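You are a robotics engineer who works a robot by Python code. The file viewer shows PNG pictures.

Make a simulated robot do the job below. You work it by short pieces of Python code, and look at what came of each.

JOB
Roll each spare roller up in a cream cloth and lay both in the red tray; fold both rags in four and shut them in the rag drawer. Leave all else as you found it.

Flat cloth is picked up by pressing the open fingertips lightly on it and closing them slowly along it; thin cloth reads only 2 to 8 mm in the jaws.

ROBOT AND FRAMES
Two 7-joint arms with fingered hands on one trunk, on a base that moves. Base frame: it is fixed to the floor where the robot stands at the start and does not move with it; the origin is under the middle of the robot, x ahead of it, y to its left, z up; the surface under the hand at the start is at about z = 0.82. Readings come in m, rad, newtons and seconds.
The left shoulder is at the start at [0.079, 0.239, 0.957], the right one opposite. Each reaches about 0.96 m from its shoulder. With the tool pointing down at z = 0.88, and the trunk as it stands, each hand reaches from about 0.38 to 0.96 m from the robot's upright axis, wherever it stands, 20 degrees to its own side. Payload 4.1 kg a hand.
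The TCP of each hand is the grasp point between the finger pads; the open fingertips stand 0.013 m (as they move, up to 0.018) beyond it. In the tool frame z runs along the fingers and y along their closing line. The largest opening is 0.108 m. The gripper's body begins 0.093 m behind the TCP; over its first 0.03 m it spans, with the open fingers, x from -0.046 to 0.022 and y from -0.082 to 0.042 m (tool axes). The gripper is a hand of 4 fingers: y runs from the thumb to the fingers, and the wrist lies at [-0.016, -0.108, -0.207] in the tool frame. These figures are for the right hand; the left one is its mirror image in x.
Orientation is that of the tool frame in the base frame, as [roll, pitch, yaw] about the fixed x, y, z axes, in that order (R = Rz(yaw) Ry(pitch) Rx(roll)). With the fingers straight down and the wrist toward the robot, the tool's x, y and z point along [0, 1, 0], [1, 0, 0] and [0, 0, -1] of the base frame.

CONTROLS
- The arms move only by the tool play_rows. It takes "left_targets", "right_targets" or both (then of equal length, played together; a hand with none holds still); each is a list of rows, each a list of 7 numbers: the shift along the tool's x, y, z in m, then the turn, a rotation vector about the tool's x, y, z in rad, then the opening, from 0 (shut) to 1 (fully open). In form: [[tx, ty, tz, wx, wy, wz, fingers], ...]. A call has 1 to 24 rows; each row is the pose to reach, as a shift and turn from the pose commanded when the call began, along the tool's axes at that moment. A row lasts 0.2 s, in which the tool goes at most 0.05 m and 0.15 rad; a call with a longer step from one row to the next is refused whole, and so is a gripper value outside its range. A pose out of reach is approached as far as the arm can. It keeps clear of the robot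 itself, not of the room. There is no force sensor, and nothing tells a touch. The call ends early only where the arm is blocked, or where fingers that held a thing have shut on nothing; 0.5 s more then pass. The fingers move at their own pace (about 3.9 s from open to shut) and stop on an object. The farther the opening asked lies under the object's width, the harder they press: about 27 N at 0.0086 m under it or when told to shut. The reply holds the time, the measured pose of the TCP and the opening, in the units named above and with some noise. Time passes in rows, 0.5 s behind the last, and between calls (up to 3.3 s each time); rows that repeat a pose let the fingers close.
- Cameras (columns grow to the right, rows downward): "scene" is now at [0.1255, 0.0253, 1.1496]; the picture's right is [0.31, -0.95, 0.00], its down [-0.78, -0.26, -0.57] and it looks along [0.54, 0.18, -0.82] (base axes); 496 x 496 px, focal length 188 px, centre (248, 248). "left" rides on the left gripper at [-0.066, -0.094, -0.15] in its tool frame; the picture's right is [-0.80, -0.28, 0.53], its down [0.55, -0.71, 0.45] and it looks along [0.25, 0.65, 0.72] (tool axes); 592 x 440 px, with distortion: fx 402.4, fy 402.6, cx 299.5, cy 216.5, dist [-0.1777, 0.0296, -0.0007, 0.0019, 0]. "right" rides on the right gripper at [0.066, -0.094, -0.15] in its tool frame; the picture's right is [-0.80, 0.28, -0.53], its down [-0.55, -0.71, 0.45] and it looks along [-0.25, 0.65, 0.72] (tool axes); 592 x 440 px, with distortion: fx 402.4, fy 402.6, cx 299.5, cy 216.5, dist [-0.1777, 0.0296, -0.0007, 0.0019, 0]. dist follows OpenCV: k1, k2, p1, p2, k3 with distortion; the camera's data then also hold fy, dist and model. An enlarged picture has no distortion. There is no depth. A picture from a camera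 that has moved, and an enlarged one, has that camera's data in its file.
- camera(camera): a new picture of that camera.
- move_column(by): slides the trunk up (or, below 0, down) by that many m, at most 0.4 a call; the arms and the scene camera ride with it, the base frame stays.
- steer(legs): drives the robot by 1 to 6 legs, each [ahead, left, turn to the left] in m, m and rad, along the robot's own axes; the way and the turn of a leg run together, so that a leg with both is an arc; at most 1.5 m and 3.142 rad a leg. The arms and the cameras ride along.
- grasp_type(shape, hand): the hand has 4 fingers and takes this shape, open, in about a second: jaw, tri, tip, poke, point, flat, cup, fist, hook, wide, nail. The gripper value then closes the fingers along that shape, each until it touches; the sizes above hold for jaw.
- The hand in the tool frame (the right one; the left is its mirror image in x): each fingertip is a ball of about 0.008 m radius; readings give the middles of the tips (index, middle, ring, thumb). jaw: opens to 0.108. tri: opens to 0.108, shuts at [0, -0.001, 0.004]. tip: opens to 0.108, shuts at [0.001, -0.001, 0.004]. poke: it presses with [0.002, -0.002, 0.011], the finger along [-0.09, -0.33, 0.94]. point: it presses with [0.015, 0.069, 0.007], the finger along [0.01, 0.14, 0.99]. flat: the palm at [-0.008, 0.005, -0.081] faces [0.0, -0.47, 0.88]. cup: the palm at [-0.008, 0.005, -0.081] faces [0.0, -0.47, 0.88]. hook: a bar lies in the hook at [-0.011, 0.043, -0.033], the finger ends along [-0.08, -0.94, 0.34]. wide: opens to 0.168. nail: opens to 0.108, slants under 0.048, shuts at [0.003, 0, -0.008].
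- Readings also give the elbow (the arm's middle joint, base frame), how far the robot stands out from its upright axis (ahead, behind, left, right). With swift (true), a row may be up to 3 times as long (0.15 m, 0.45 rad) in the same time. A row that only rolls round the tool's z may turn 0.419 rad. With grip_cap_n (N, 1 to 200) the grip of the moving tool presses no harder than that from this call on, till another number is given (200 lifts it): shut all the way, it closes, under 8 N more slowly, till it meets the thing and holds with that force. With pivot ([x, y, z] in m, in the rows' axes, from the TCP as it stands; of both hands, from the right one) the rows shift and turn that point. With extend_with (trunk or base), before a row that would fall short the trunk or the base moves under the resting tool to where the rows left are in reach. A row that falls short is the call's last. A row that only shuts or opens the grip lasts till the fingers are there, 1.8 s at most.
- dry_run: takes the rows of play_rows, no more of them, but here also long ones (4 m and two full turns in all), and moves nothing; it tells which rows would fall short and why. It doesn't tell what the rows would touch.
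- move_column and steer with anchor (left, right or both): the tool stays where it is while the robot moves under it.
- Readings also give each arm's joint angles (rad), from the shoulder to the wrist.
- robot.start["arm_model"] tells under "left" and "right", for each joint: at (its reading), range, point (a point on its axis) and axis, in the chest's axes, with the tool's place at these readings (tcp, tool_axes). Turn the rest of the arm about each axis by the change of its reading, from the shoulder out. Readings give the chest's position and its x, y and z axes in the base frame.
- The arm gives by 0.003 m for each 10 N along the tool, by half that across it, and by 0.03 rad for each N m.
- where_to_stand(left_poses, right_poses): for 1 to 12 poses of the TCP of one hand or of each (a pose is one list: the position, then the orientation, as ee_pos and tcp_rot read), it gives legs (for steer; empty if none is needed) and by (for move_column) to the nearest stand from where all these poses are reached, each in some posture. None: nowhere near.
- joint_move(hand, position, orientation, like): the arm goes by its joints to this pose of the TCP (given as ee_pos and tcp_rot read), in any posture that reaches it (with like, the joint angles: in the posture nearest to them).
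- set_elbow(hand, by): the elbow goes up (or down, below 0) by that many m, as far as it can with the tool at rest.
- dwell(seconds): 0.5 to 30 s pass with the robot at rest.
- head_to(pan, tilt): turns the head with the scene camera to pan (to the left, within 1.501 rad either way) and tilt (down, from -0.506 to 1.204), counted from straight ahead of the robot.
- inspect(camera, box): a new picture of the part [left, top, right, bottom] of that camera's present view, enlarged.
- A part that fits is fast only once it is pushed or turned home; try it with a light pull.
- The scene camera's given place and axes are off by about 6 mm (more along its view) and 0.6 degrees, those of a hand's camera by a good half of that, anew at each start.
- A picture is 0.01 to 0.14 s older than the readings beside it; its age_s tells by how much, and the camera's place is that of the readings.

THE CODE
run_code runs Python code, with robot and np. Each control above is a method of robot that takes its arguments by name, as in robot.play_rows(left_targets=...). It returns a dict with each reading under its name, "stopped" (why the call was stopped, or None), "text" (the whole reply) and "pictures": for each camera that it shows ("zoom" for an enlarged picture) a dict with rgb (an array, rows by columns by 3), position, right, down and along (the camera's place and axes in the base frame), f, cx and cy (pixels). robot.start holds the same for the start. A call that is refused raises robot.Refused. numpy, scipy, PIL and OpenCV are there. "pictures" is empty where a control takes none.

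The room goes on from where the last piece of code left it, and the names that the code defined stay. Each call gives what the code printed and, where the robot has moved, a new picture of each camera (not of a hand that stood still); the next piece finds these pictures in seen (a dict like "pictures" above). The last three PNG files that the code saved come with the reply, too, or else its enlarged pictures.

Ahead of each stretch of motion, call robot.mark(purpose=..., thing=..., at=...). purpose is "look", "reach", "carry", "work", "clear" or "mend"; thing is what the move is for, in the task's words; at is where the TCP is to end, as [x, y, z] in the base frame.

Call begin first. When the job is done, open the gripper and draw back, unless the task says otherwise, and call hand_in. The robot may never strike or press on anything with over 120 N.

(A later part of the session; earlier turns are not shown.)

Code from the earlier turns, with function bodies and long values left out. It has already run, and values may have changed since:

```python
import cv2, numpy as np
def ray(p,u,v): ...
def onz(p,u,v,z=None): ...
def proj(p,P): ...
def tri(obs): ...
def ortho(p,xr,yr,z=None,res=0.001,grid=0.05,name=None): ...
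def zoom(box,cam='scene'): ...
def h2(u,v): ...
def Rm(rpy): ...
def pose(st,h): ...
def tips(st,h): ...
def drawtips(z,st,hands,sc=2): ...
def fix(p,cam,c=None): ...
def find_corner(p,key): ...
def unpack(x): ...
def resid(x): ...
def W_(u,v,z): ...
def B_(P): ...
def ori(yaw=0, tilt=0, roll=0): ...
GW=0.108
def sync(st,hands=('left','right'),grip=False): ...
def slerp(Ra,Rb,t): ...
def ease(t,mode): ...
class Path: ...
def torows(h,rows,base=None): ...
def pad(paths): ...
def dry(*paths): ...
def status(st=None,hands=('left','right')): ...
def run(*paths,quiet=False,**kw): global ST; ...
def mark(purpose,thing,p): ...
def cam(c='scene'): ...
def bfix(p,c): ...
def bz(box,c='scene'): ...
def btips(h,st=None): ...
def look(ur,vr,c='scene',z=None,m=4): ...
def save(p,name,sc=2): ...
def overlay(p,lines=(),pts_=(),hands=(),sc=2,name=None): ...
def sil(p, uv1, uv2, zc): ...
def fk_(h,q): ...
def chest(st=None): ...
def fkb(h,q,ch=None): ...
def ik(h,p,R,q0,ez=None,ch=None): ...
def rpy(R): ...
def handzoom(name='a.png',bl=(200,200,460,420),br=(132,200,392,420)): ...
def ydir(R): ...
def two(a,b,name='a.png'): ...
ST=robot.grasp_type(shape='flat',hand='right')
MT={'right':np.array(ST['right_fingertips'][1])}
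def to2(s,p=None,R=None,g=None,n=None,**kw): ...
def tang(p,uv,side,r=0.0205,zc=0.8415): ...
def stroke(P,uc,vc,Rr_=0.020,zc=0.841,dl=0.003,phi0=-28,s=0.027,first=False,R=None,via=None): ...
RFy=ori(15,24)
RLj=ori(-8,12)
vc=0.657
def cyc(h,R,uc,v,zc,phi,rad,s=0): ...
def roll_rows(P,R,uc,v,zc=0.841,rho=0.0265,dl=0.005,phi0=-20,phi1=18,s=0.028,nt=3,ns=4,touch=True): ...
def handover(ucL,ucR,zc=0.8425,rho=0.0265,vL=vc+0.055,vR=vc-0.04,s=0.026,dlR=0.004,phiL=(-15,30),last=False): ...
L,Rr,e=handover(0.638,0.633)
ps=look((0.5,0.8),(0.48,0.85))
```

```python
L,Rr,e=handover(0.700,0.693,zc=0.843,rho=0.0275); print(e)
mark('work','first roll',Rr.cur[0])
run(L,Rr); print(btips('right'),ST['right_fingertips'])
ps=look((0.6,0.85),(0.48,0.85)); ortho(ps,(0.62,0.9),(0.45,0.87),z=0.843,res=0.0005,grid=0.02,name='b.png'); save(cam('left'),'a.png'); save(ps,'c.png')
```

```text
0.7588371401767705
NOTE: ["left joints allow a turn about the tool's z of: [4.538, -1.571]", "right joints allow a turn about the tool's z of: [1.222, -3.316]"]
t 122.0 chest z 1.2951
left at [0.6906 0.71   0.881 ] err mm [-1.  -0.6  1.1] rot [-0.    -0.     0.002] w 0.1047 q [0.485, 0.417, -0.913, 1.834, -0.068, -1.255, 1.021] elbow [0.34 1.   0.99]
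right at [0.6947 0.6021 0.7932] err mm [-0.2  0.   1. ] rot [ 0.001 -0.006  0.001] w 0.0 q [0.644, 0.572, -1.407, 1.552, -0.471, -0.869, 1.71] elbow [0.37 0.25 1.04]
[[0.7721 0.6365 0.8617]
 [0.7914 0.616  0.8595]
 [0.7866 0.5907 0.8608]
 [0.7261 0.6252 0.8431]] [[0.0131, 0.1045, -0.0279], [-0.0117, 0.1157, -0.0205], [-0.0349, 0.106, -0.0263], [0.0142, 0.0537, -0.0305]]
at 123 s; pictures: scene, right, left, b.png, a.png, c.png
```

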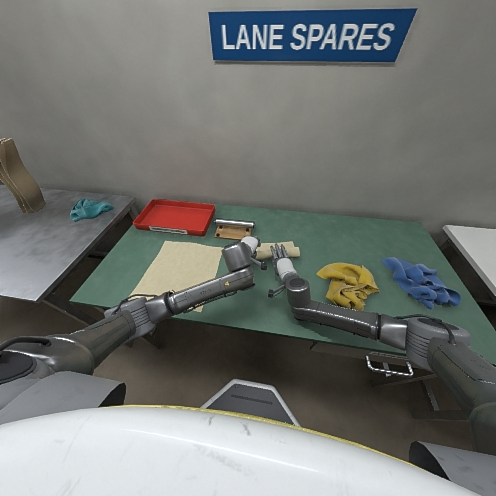

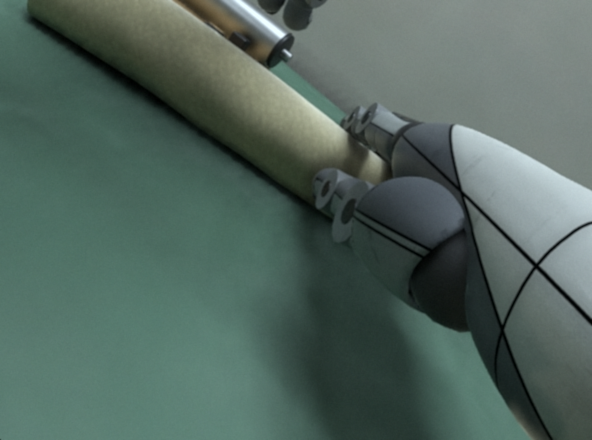

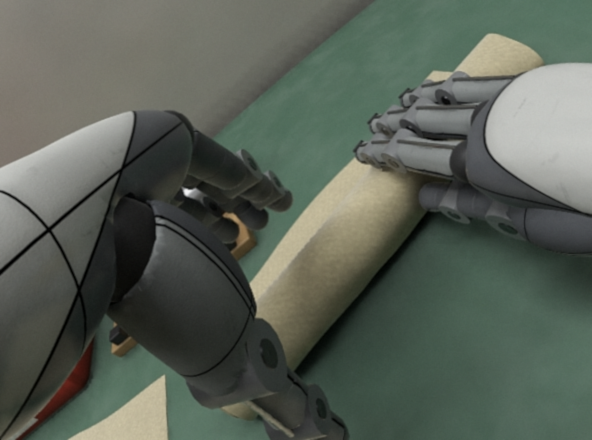

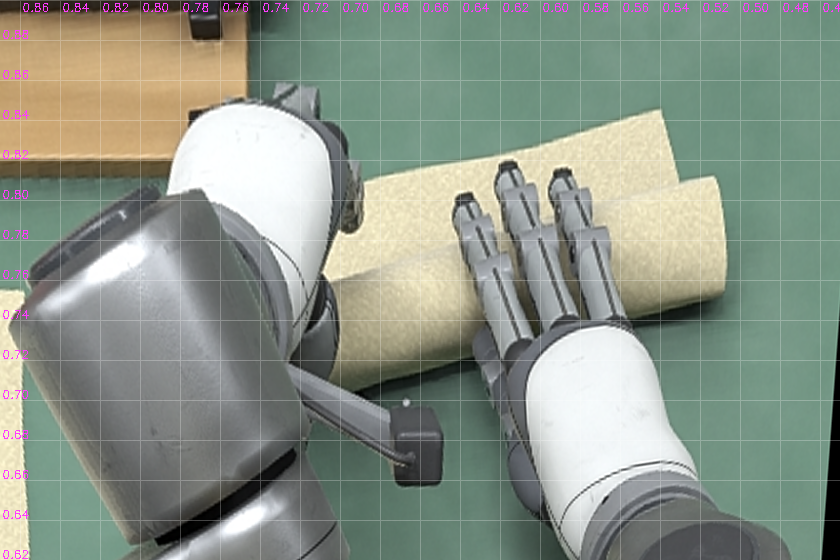

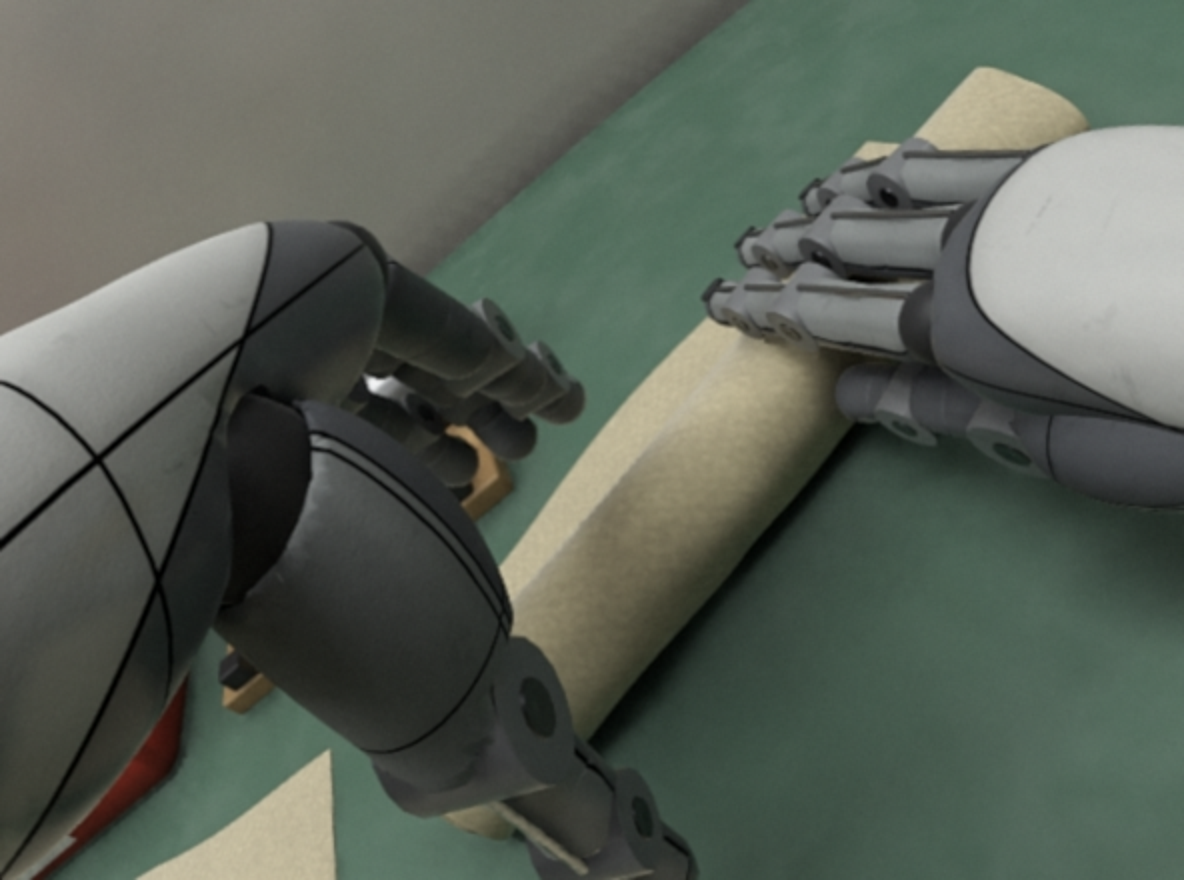

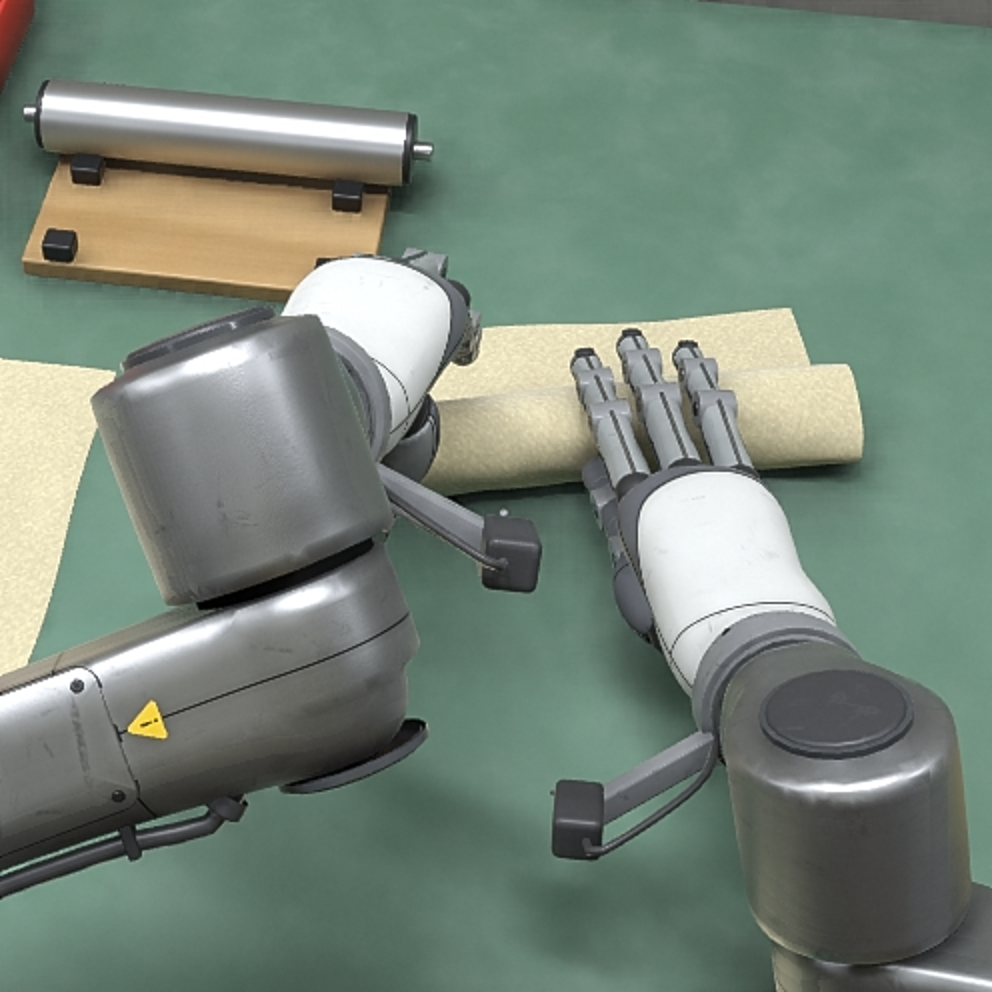

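```python
def cyc(h,R,C,yaw,a_,phi,rad,s=0,adv=0):
    n=np.array([np.cos(np.radians(yaw)),np.sin(np.radians(yaw)),0]); ax=np.array([-n[1],n[0],0]); a=np.radians(phi)
    return np.asarray(C)+ax*a_+n*(adv+rad*np.sin(a)+s*np.cos(a))+np.array([0,0,rad*np.cos(a)-s*np.sin(a)])-R@MT[h]
def roll_rows(P,R,C,yaw,a_,rho=0.0265,dl=0.005,phi0=-20,phi1=18,s=0.024,nt=3,ns=4):
    adv=0
    for ph in np.linspace(phi0,phi1,nt+1)[1:]:
        adv=rho*np.radians(ph-phi0); P.add(cyc(P.h,R,C,yaw,a_,ph,rho-dl,0,adv),R)
    if s:
        for k in np.linspace(0,1,ns+1)[1:]: P.add(cyc(P.h,R,C,yaw,a_,phi1,rho-dl,s*k,adv+s*k),R)
    n=np.array([np.cos(np.radians(yaw)),np.sin(np.radians(yaw)),0])
    return np.asarray(C)+n*(adv+s)
RLj=ori(0,12); C=np.array([0.746,0.658,0.841]); yw=14
mark('mend','first roll',cyc('left',RLj,C,yw,0.055,-12,0.0215))
L=Path('left').to(cyc('left',RLj,C,yw,0.055,-12,0.0215),RLj,via=[cyc('left',RLj,C,yw,0.055,-12,0.045)],n=4,e='out')
run(L); print(btips('left'),ST['left_fingertips']); status()
save(cam('left'),'a.png'); save(cam('right'),'b.png')
```

```text
NOTE: ["left joints allow a turn about the tool's z of: [5.411, -0.698]"]
t 124.1 chest z 1.2959
left at [0.6662 0.6991 0.857 ] err mm [-1.  -1.2  4. ] rot [ 0.   -0.01  0.  ] w 0.1047 q [0.424, 0.339, -0.951, 1.794, -0.237, -1.332, 1.15] elbow [0.31 0.98 0.97]
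[[0.7272 0.6899 0.8672]
 [0.73   0.708  0.8668]
 [0.7268 0.7275 0.8715]
 [0.607  0.7068 0.841 ]] [[-0.0092, 0.0617, 0.0033], [0.0089, 0.0644, 0.0043], [0.0284, 0.0623, -0.001], [0.0077, -0.0613, 0.0027]]
left at [0.6662 0.6991 0.857 ] err mm [-1.  -1.2  4. ] rot [ 0.   -0.01  0.  ] w 0.1047 q [0.424, 0.339, -0.951, 1.794, -0.237, -1.332, 1.15] elbow [0.31 0.98 0.97]
right at [0.6948 0.6016 0.7932] err mm [-0.  -0.5  1. ] rot [-0.    -0.007 -0.001] w 0.1037 q [0.642, 0.571, -1.407, 1.545, -0.475, -0.867, 1.714] elbow [0.37 0.25 1.04]
at 125 s; pictures: scene, left, a.png, b.png
```

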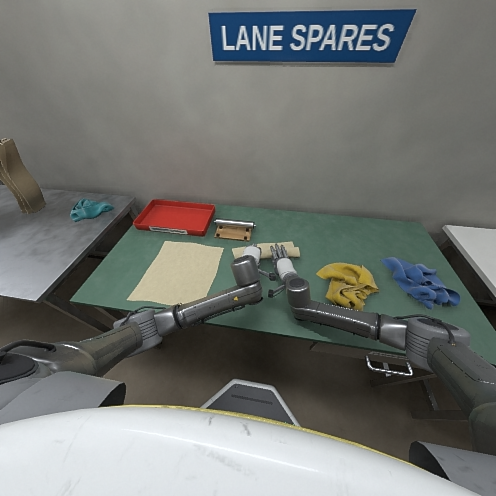

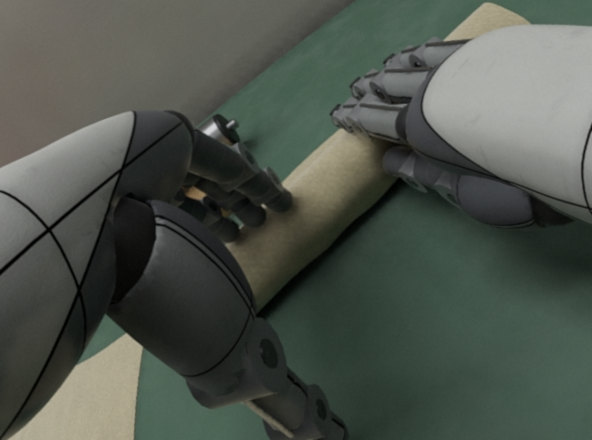

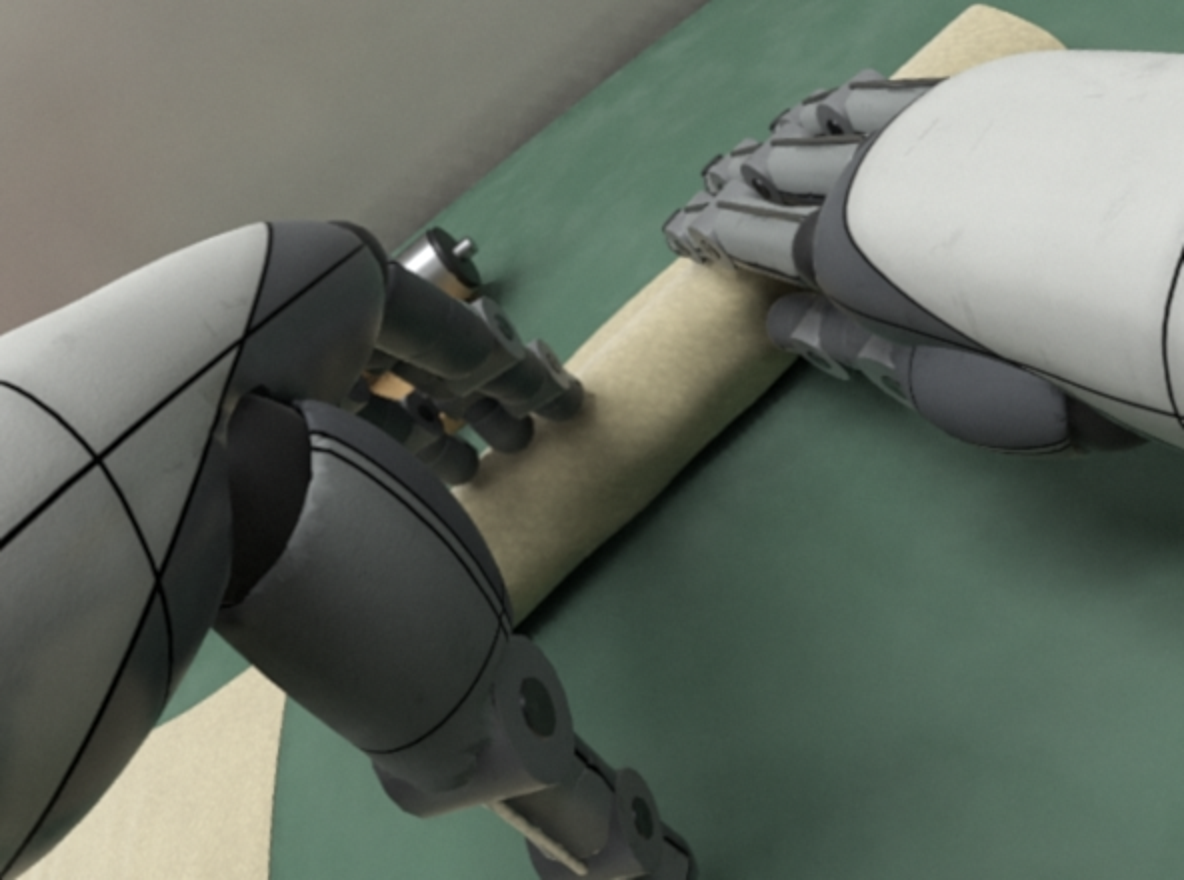

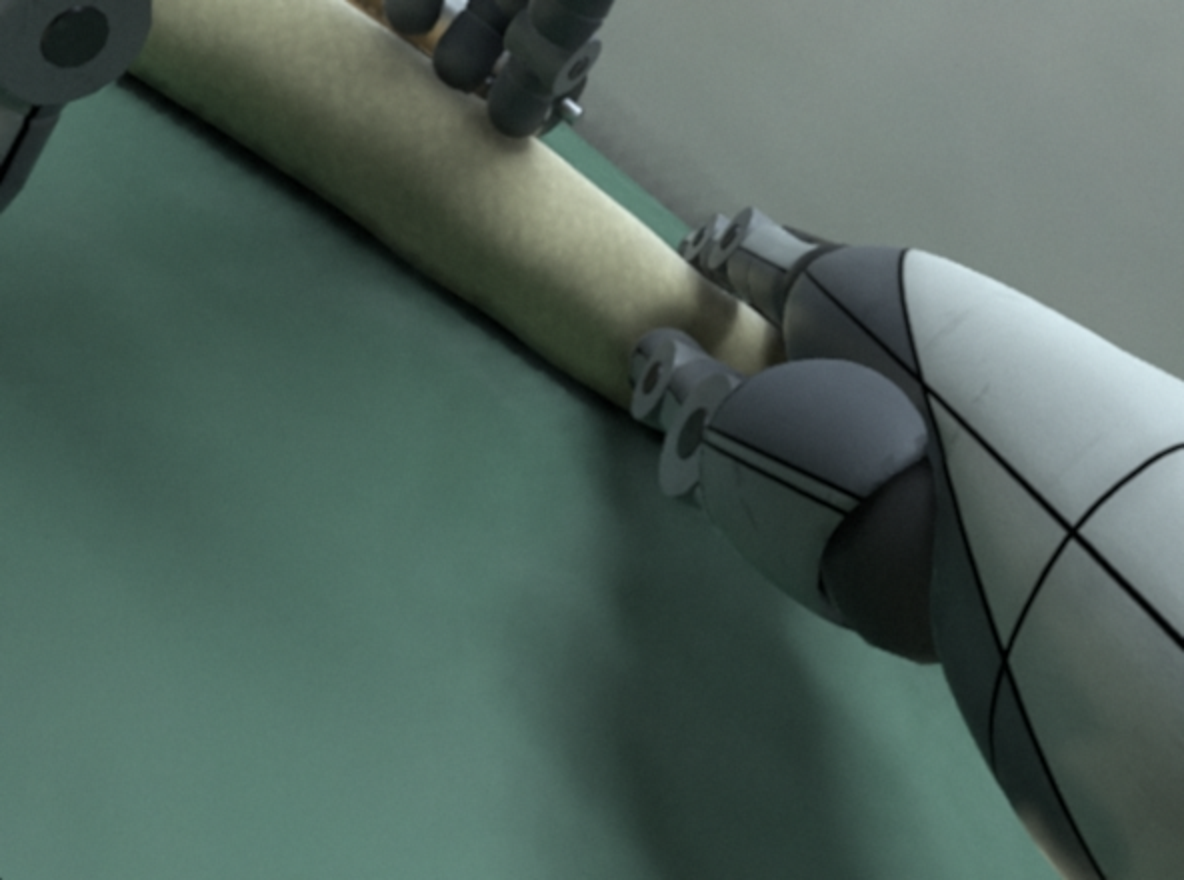

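```python
L=Path('left').hold(1); Rr=Path('right').to(d=[-0.003,0,0.016],n=1)
C1=roll_rows(L,RLj,C,yw,0.055,phi0=-12,phi1=30,s=0,nt=4)
Rr.to(cyc('right',RFy,C1,yw,-0.035,-15,0.035),n=4,e='lin').to(cyc('right',RFy,C1,yw,-0.035,-15,0.0215),n=2,e='out')
mark('work','first roll',Rr.cur[0])
run(L,Rr); print(C1,btips('left'),btips('right'),ST['right_fingertips'])
ps=look((0.6,0.85),(0.48,0.85)); ortho(ps,(0.62,0.9),(0.45,0.87),z=0.843,res=0.0005,grid=0.02,name='b.png')
```

```text
NOTE: ["left joints allow a turn about the tool's z of: [1.571, -1.396]", "right joints allow a turn about the tool's z of: [0.698, -3.491]"]
t 126.8 chest z 1.295
left at [0.7011 0.7081 0.8545] err mm [ 0.3 -0.6  3.9] rot [ 0.    -0.012  0.001] w 0.1027 q [0.469, 0.34, -0.916, 1.709, -0.192, -1.269, 1.133] elbow [0.33 0.98 0.98]
right at [0.671  0.6122 0.7971] err mm [-0.9 -0.2  0.4] rot [ 0.001 -0.006 -0.002] w 0.1037 q [0.62, 0.565, -1.415, 1.614, -0.482, -0.939, 1.691] elbow [0.37 0.25 1.03]
[0.7648 0.6627 0.841 ] [[0.7621 0.6989 0.8648]
 [0.7612 0.7176 0.8626]
 [0.7617 0.7365 0.8692]
 [0.6412 0.7163 0.8388]] [[0.7486 0.646  0.8651]
 [0.7674 0.6255 0.867 ]
 [0.7633 0.6004 0.8648]
 [0.7024 0.6353 0.8459]] [[0.0127, 0.1042, -0.0275], [-0.012, 0.1167, -0.0239], [-0.0352, 0.1063, -0.0262], [0.0142, 0.0531, -0.0295]]
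at 127 s; pictures: scene, right, left, b.png
```

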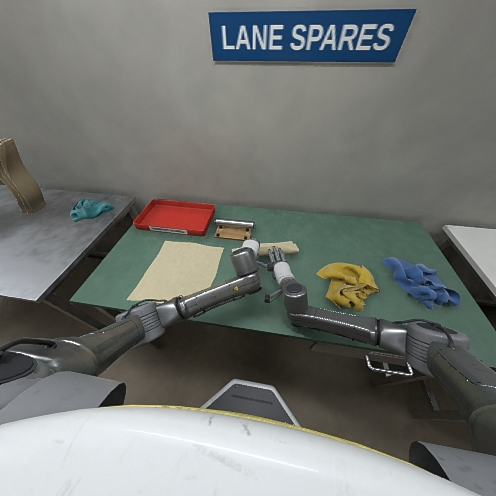

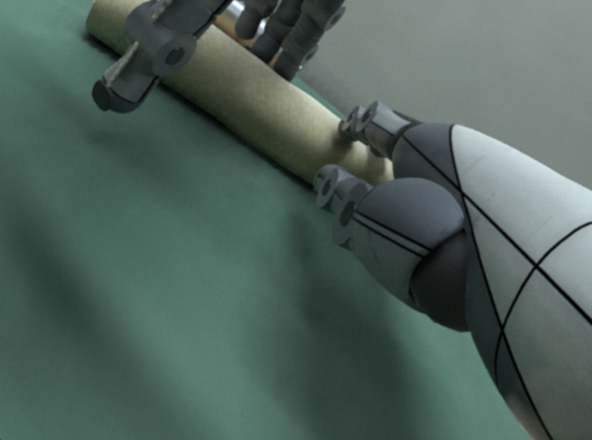

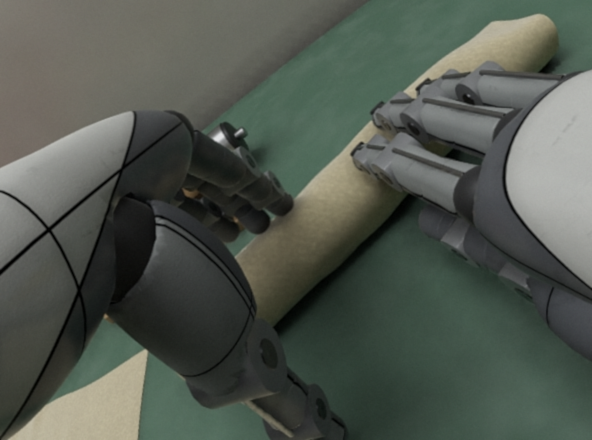

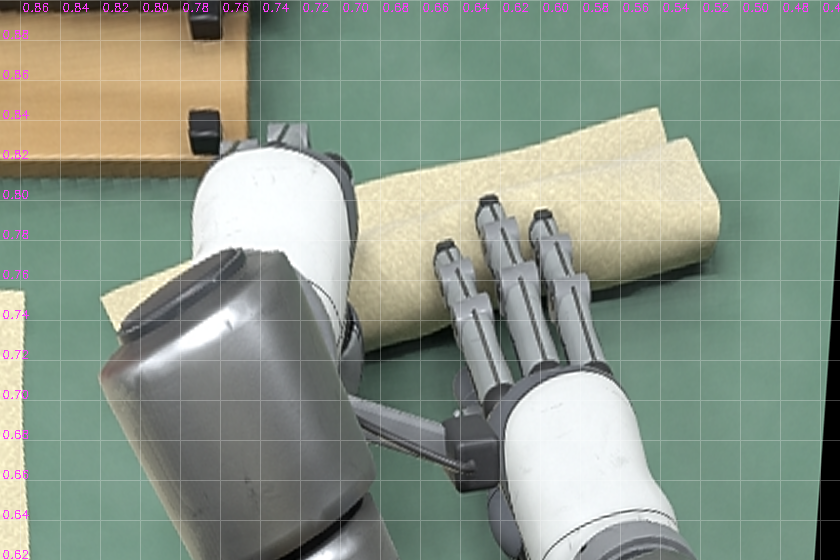

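```python
yw=15; C1=np.array([0.764,0.6627,0.841])
L=Path('left').to(d=[0.002,0,0.022],n=1); Rr=Path('right').hold(1)
C2=roll_rows(Rr,RFy,C1,yw,-0.035,phi0=-15,phi1=18,s=0.024)
L.to(cyc('left',RLj,C2,yw,0.05,-12,0.045),n=7).to(cyc('left',RLj,C2,yw,0.05,-12,0.0215),n=3,e='out')
mark('work','first roll',Rr.cur[0])
run(L,Rr); print(C2,btips('left'),btips('right'),ST['right_fingertips'])
ps=look((0.65,0.9),(0.48,0.85)); ortho(ps,(0.66,0.94),(0.45,0.87),z=0.843,res=0.0005,grid=0.02,name='b.png')
```

```text
NOTE: ["left joints allow a turn about the tool's z of: [1.396, -0.524]", "right joints allow a turn about the tool's z of: [0.524, -3.316]"]
t 130.1 chest z 1.2959
left at [0.7225 0.7092 0.857 ] err mm [-1.  -0.8  4. ] rot [-0.    -0.01  -0.002] w 0.104 q [0.511, 0.335, -0.904, 1.649, -0.155, -1.236, 1.124] elbow [0.35 0.97 0.98]
right at [0.7437 0.6332 0.7945] err mm [0.2 1.5 5.6] rot [ 0.007 -0.019  0.002] w 0.0 q [0.717, 0.464, -1.395, 1.36, -0.443, -0.792, 1.73] elbow [0.4  0.3  1.04]
[0.8019 0.6729 0.841 ] [[0.7834 0.6999 0.8672]
 [0.7845 0.7181 0.8669]
 [0.7831 0.7375 0.8715]
 [0.6626 0.7176 0.8415]] [[0.8206 0.6675 0.8641]
 [0.8372 0.6466 0.8601]
 [0.8344 0.6207 0.8618]
 [0.7743 0.6561 0.8438]] [[0.0131, 0.1049, -0.0275], [-0.0114, 0.1128, -0.0195], [-0.0356, 0.105, -0.0251], [0.0142, 0.0531, -0.0295]]
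at 130 s; pictures: scene, right, left, b.png
```

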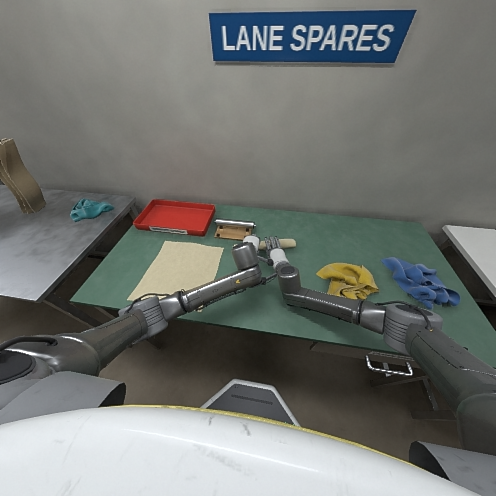

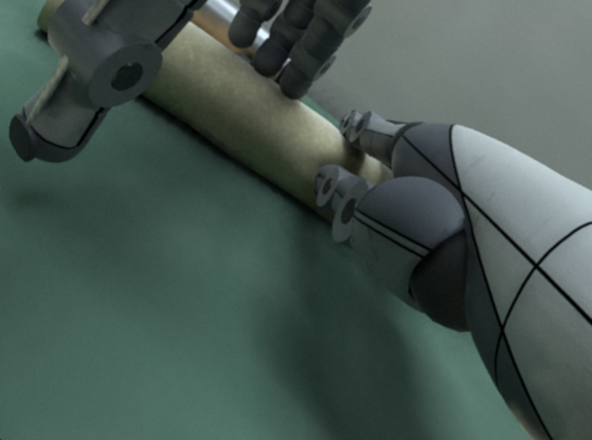

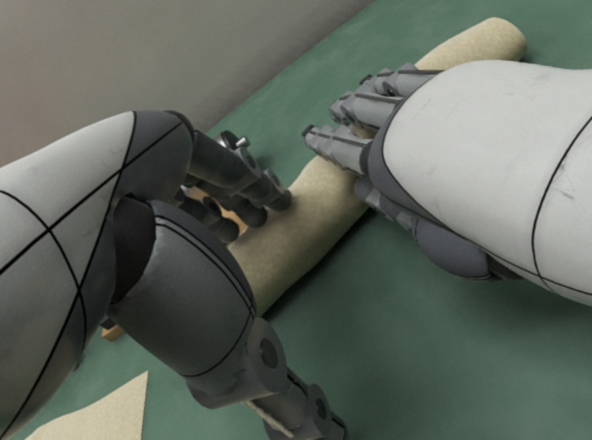

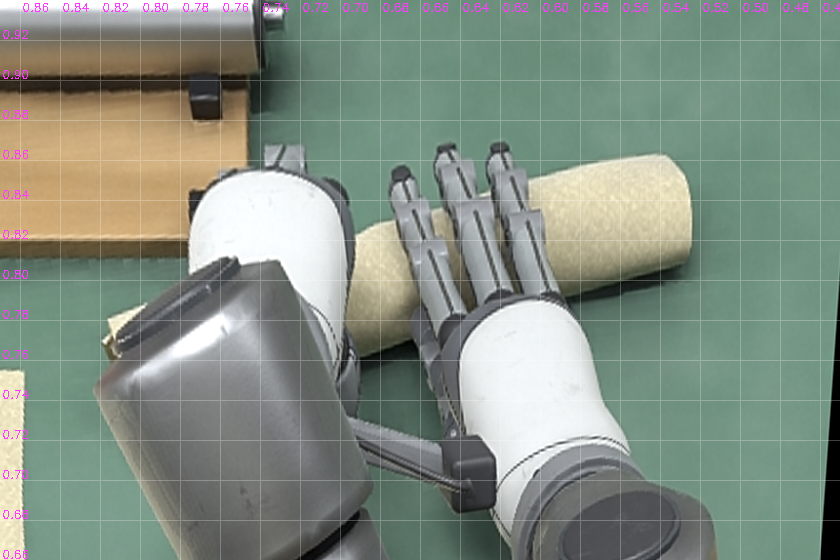

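```python
L=Path('left').hold(1); Rr=Path('right').to(d=[-0.003,0,0.018],n=1)
C3=roll_rows(L,RLj,C2,yw,0.05,phi0=-12,phi1=30,s=0,nt=4)
Rr.to(cyc('right',RFy,C3,yw,-0.068,0,0.036),n=4,e='lin').to(cyc('right',RFy,C3,yw,-0.068,0,0.0225),n=2,e='out')
mark('work','first roll',L.cur[0])
run(L,Rr); print(C3,btips('left'),btips('right'),ST['right_fingertips'])
Rg=ori(yw,12)
gp=C3+[0,0,0.0005]-Rg@np.array([0.004,0,0.006])
mark('reach','first roll',gp)
L=Path('left').to(d=[0.003,0,0.018],n=1).to(gp+[0,0,0.035],Rg,0.07/GW,n=7)
dry(L); run(L); print(btips('left'))
ps=look((0.65,0.9),(0.48,0.85)); ortho(ps,(0.66,0.94),(0.45,0.87),z=0.843,res=0.0005,grid=0.02,name='b.png'); save(cam('left'),'a.png')
```

```text
NOTE: ["left joints allow a turn about the tool's z of: [1.396, -2.443]", "right joints allow a turn about the tool's z of: [0.873, -3.84]"]
t 132.1 chest z 1.2958
left at [0.7576 0.718  0.8568] err mm [ 0.7 -0.9  6.2] rot [-0.003 -0.016  0.001] w 0.1037 q [0.565, 0.34, -0.887, 1.555, -0.113, -1.166, 1.121] elbow [0.36 0.97 1.  ]
right at [0.7415 0.5969 0.7991] err mm [-0.8 -0.3  0.7] rot [ 0.001 -0.006 -0.002] w 0.1037 q [0.702, 0.548, -1.382, 1.433, -0.419, -0.777, 1.709] elbow [0.39 0.27 1.05]
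[0.8207 0.6779 0.841 ] [[0.8147 0.7092 0.8649]
 [0.8183 0.7274 0.8659]
 [0.8181 0.7465 0.8716]
 [0.6978 0.7262 0.8409]] [[0.819  0.6294 0.8664]
 [0.8377 0.6103 0.8675]
 [0.8333 0.5854 0.8667]
 [0.7728 0.62   0.8479]] [[0.0114, 0.1036, -0.027], [-0.0118, 0.116, -0.0226], [-0.0347, 0.106, -0.0263], [0.0142, 0.0531, -0.0295]]
8 rows; every row is in reach
left fingertips at the last pose, as now bent (base frame): [[0.917, 0.624, 0.891], [0.917, 0.643, 0.892], [0.913, 0.661, 0.897], [0.799, 0.617, 0.869]]
NOTE: ["left joints allow a turn about the tool's z of: [2.269, -1.047]"]
t 134.4 chest z 1.2956
left at [0.8194 0.6727 0.8836] err mm [-1.1 -1.   1.2] rot [-0.001 -0.004 -0.003] w 0.0728 q [0.757, 0.119, -0.836, 1.215, -0.173, -1.302, 1.279] elbow [0.42 0.87 1.03]
[[0.8629 0.6746 0.8894]
 [0.8594 0.694  0.8885]
 [0.8542 0.7104 0.8921]
 [0.7774 0.6666 0.8705]]
at 135 s; pictures: scene, right, left, b.png, a.png
```

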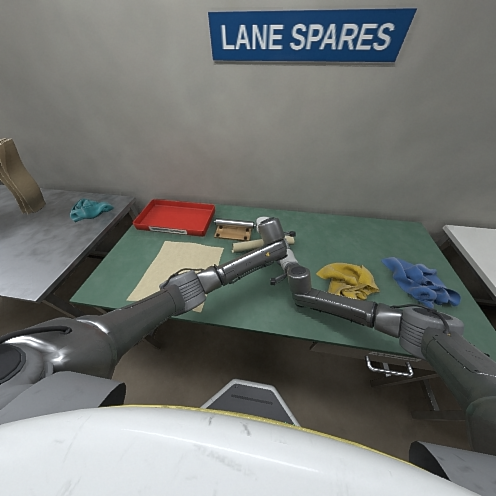

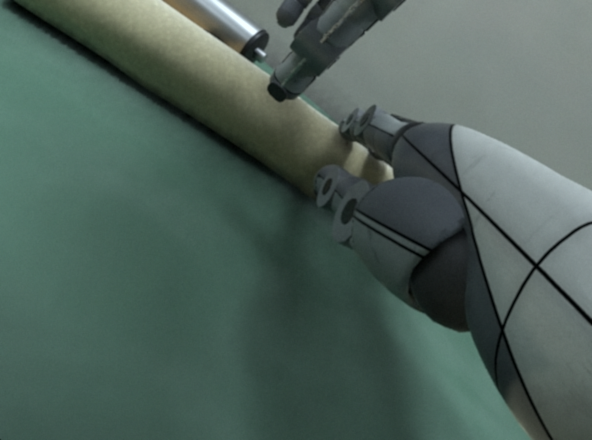

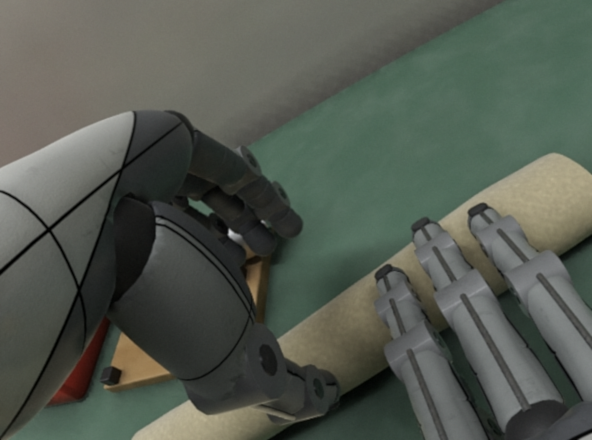

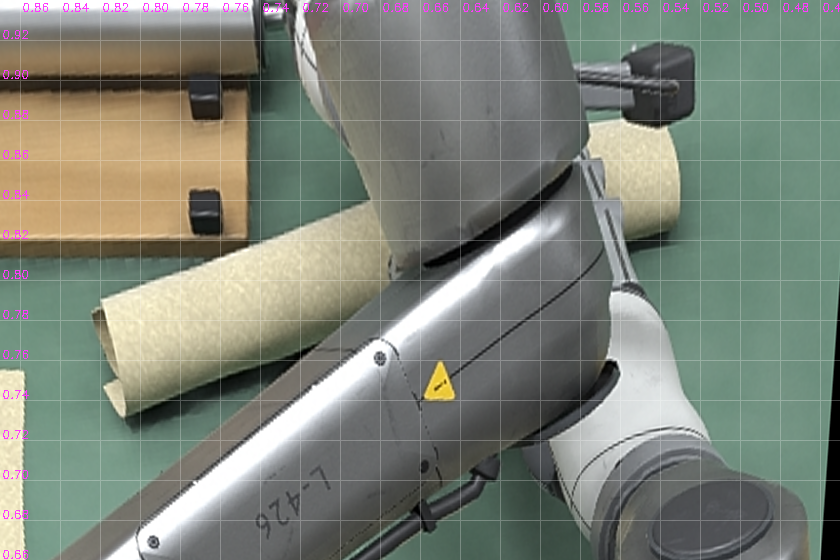

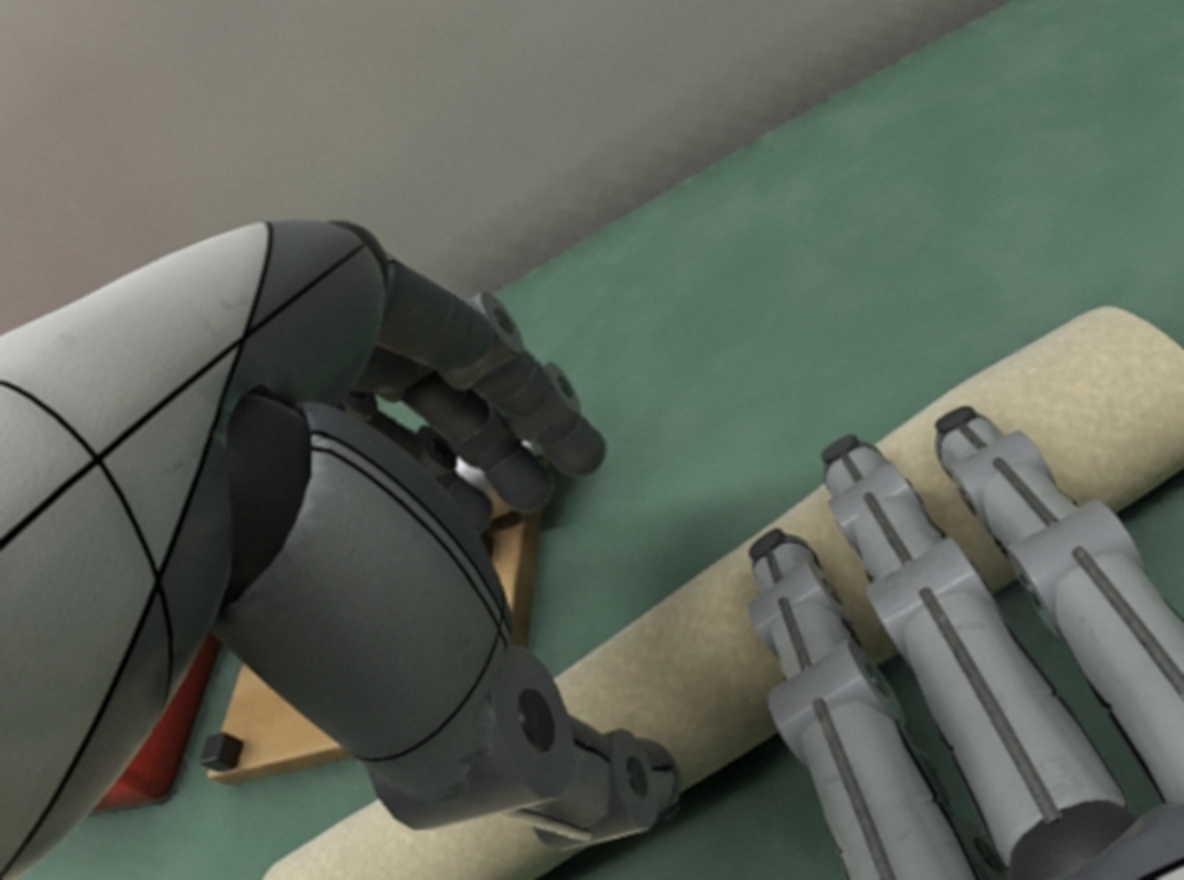

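```python
Rg=ori(18,8); C4=np.array([0.815,0.677,0.841])
gp=C4-Rg@np.array([0.004,0,0.003]); print(gp)
L=Path('left').to(gp,Rg,n=4,e='out')
run(L,quiet=True); p0=cam('left')
mark('clear','first roll',[0.56,0.45,0.90])
Rr=Path('right').to(d=[-0.006,-0.004,0.016],n=1).to([0.56,0.47,0.90],ori(10,10),via=[[0.66,0.50,0.83]],n=8)
run(Rr); print(btips('left'))
p1=cam('left'); two(p0,p1,'a.png')
ps=look((0.65,0.9),(0.48,0.85)); ortho(ps,(0.66,0.94),(0.45,0.87),z=0.843,res=0.0005,grid=0.02,name='b.png')
```

```text
[0.8158 0.6731 0.844 ]
NOTE: ["left joints allow a turn about the tool's z of: [2.094, -0.873]"]
NOTE: ["right joints allow a turn about the tool's z of: [0.873, -5.934]"]
t 143.6 chest z 1.2955
right at [0.5598 0.4703 0.9003] err mm [-0.2  0.3  0.3] rot [ 0.005 -0.001  0.001] w 0.0 q [0.639, 1.058, -1.44, 2.311, -0.11, -1.206, 1.585] elbow [0.32 0.11 1.14]
[[0.8591 0.6781 0.8478]
 [0.8529 0.6943 0.8471]
 [0.8488 0.7122 0.8508]
 [0.7741 0.6645 0.8359]]
at 144 s; pictures: scene, right, left, a.png, b.png
```

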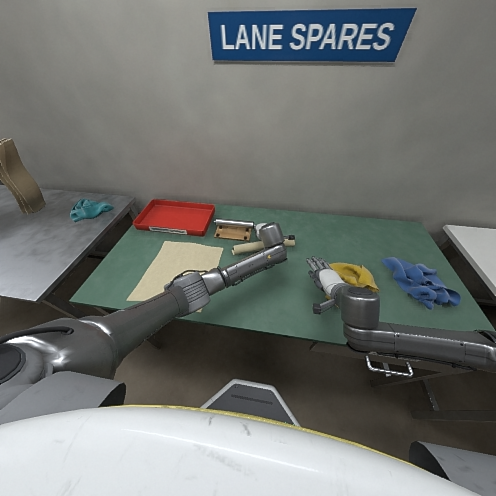

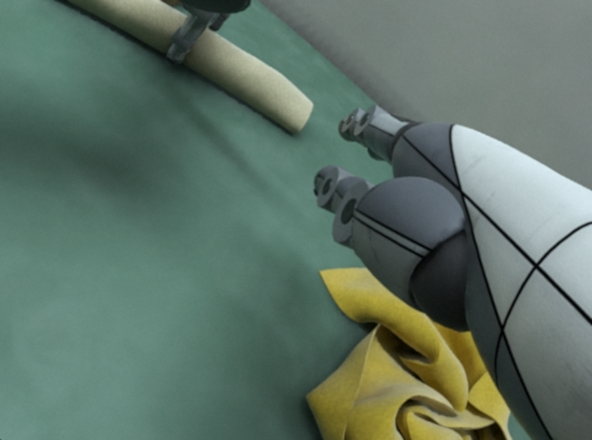

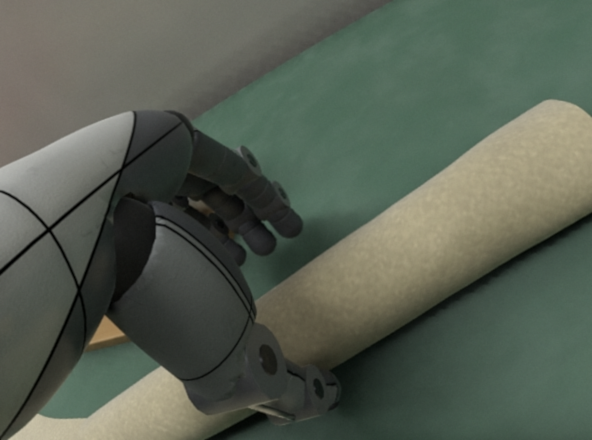

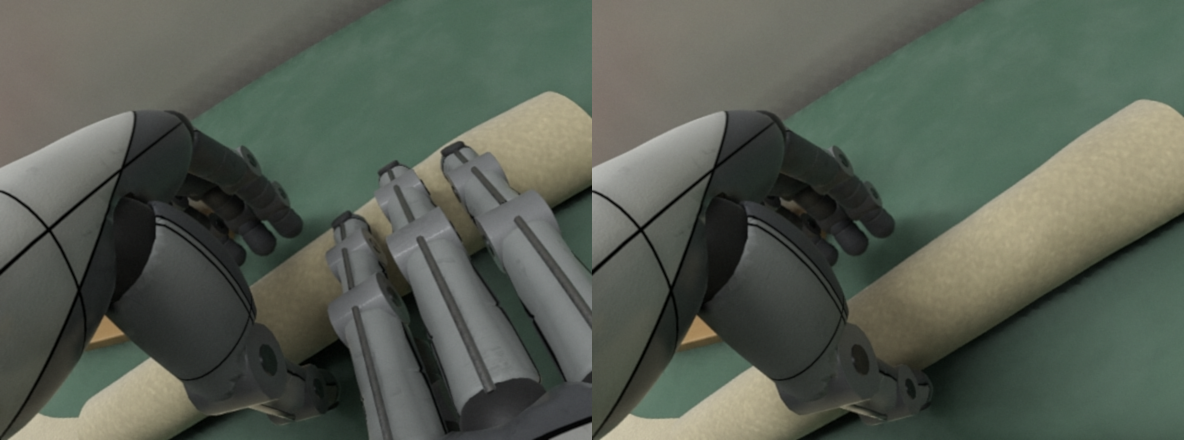

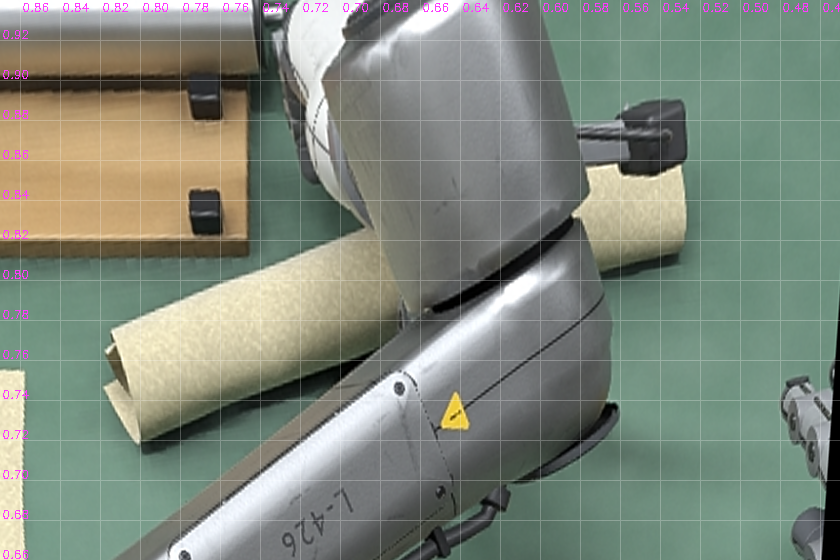

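```python
Rg=ori(18,17); C4=np.array([0.804,0.674,0.8415])
gp=C4-Rg@np.array([0.004,0,0.003]); print(gp)
L=Path('left').to(gp,Rg,0.044/GW,n=5,e='lin').hold(2,g=0.028/GW)
run(L,grip_cap_n=22); print(btips('left'))
pt=look((0.82,1.08),(0.97,1.39)); save(pt,'a.png')
save(bz([60,290,330,420]),'b.png')
c,Rc=chest(); q0=np.array(ST['left_joint angles'])
for du in (0,0.04,0.07):
  for cz in (1.295,1.22,1.15):
    o=[]
    for tl in (-20,-10,0):
        q,e1,e2,el,mg=ik('left',np.array([0.88,1.171,0.848]),ori(0,tl),q0,None,(np.array([c[0]+du,1.01,cz]),Rc)); o.append((round(e1,3),q[3].round(2),q[5].round(2),el[2].round(2)))
    print(du,cz,o)
```

```text
[0.8044 0.6699 0.8444]
NOTE: ["left joints allow a turn about the tool's z of: [1.571, -0.698]"]
t 146.4 chest z 1.2955
left at [0.8035 0.6693 0.8466] err mm [-0.9 -0.6  2.2] rot [0.001 0.003 0.   ] w 0.034 q [0.702, 0.094, -0.909, 1.15, -0.323, -1.269, 1.438] elbow [0.4  0.87 1.01]
[[0.8304 0.6683 0.8483]
 [0.8242 0.6856 0.8504]
 [0.8165 0.7018 0.8539]
 [0.7775 0.6634 0.8359]]
0 1.295 [(np.float64(0.004), np.float64(0.37), np.float64(-0.9), np.float64(1.19)), (np.float64(0.0), np.float64(0.74), np.float64(-1.07), np.float64(1.11)), (np.float64(0.0), np.float64(0.99), np.float64(-0.97), np.float64(1.08))]
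0 1.22 [(np.float64(0.0), np.float64(0.56), np.float64(-1.28), np.float64(1.1)), (np.float64(0.0), np.float64(0.95), np.float64(-1.27), np.float64(1.05)), (np.float64(0.0), np.float64(1.16), np.float64(-1.16), np.float64(1.02))]
0 1.15 [(np.float64(0.0), np.float64(0.74), np.float64(-1.46), np.float64(1.04)), (np.float64(0.0), np.float64(1.06), np.float64(-1.42), np.float64(1.0)), (np.float64(0.0), np.float64(1.26), np.float64(-1.31), np.float64(0.97))]
0.04 1.295 [(np.float64(0.0), np.float64(0.79), np.float64(-1.27), np.float64(1.11)), (np.float64(0.0), np.float64(1.06), np.float64(-1.19), np.float64(1.07)), (np.float64(0.0), np.float64(1.22), np.float64(-1.07), np.float64(1.06))]
0.04 1.22 [(np.float64(0.0), np.float64(0.98), np.float64(-1.47), np.float64(1.04)), (np.float64(0.0), np.float64(1.22), np.float64(-1.37), np.float64(1.02)), (np.float64(0.0), np.float64(1.37), np.float64(-1.25), np.float64(1.0))]
0.04 1.15 [(np.float64(0.0), np.float64(1.08), np.float64(-1.62), np.float64(1.0)), (np.float64(0.0), np.float64(1.3), np.float64(-1.52), np.float64(0.97)), (np.float64(0.0), np.float64(1.46), np.float64(-1.4), np.float64(0.95))]
0.07 1.295 [(np.float64(0.0), np.float64(1.03), np.float64(-1.37), np.float64(1.08)), (np.float64(0.0), np.float64(1.23), np.float64(-1.26), np.float64(1.06)), (np.float64(0.0), np.float64(1.36), np.float64(-1.13), np.float64(1.05))]
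0.07 1.22 [(np.float64(0.0), np.float64(1.18), np.float64(-1.55), np.float64(1.02)), (np.float64(0.0), np.float64(1.37), np.float64(-1.44), np.float64(1.0)), (np.float64(0.0), np.float64(1.51), np.float64(-1.31), np.float64(0.99))]
0.07 1.15 [(np.float64(0.0), np.float64(1.27), np.float64(-1.7), np.float64(0.97)), (np.float64(0.0), np.float64(1.46), np.float64(-1.59), np.float64(0.95)), (np.float64(0.0), np.float64(1.6), np.float64(-1.46), np.float64(0.94))]
at 147 s; pictures: scene, left, a.png, b.png
```

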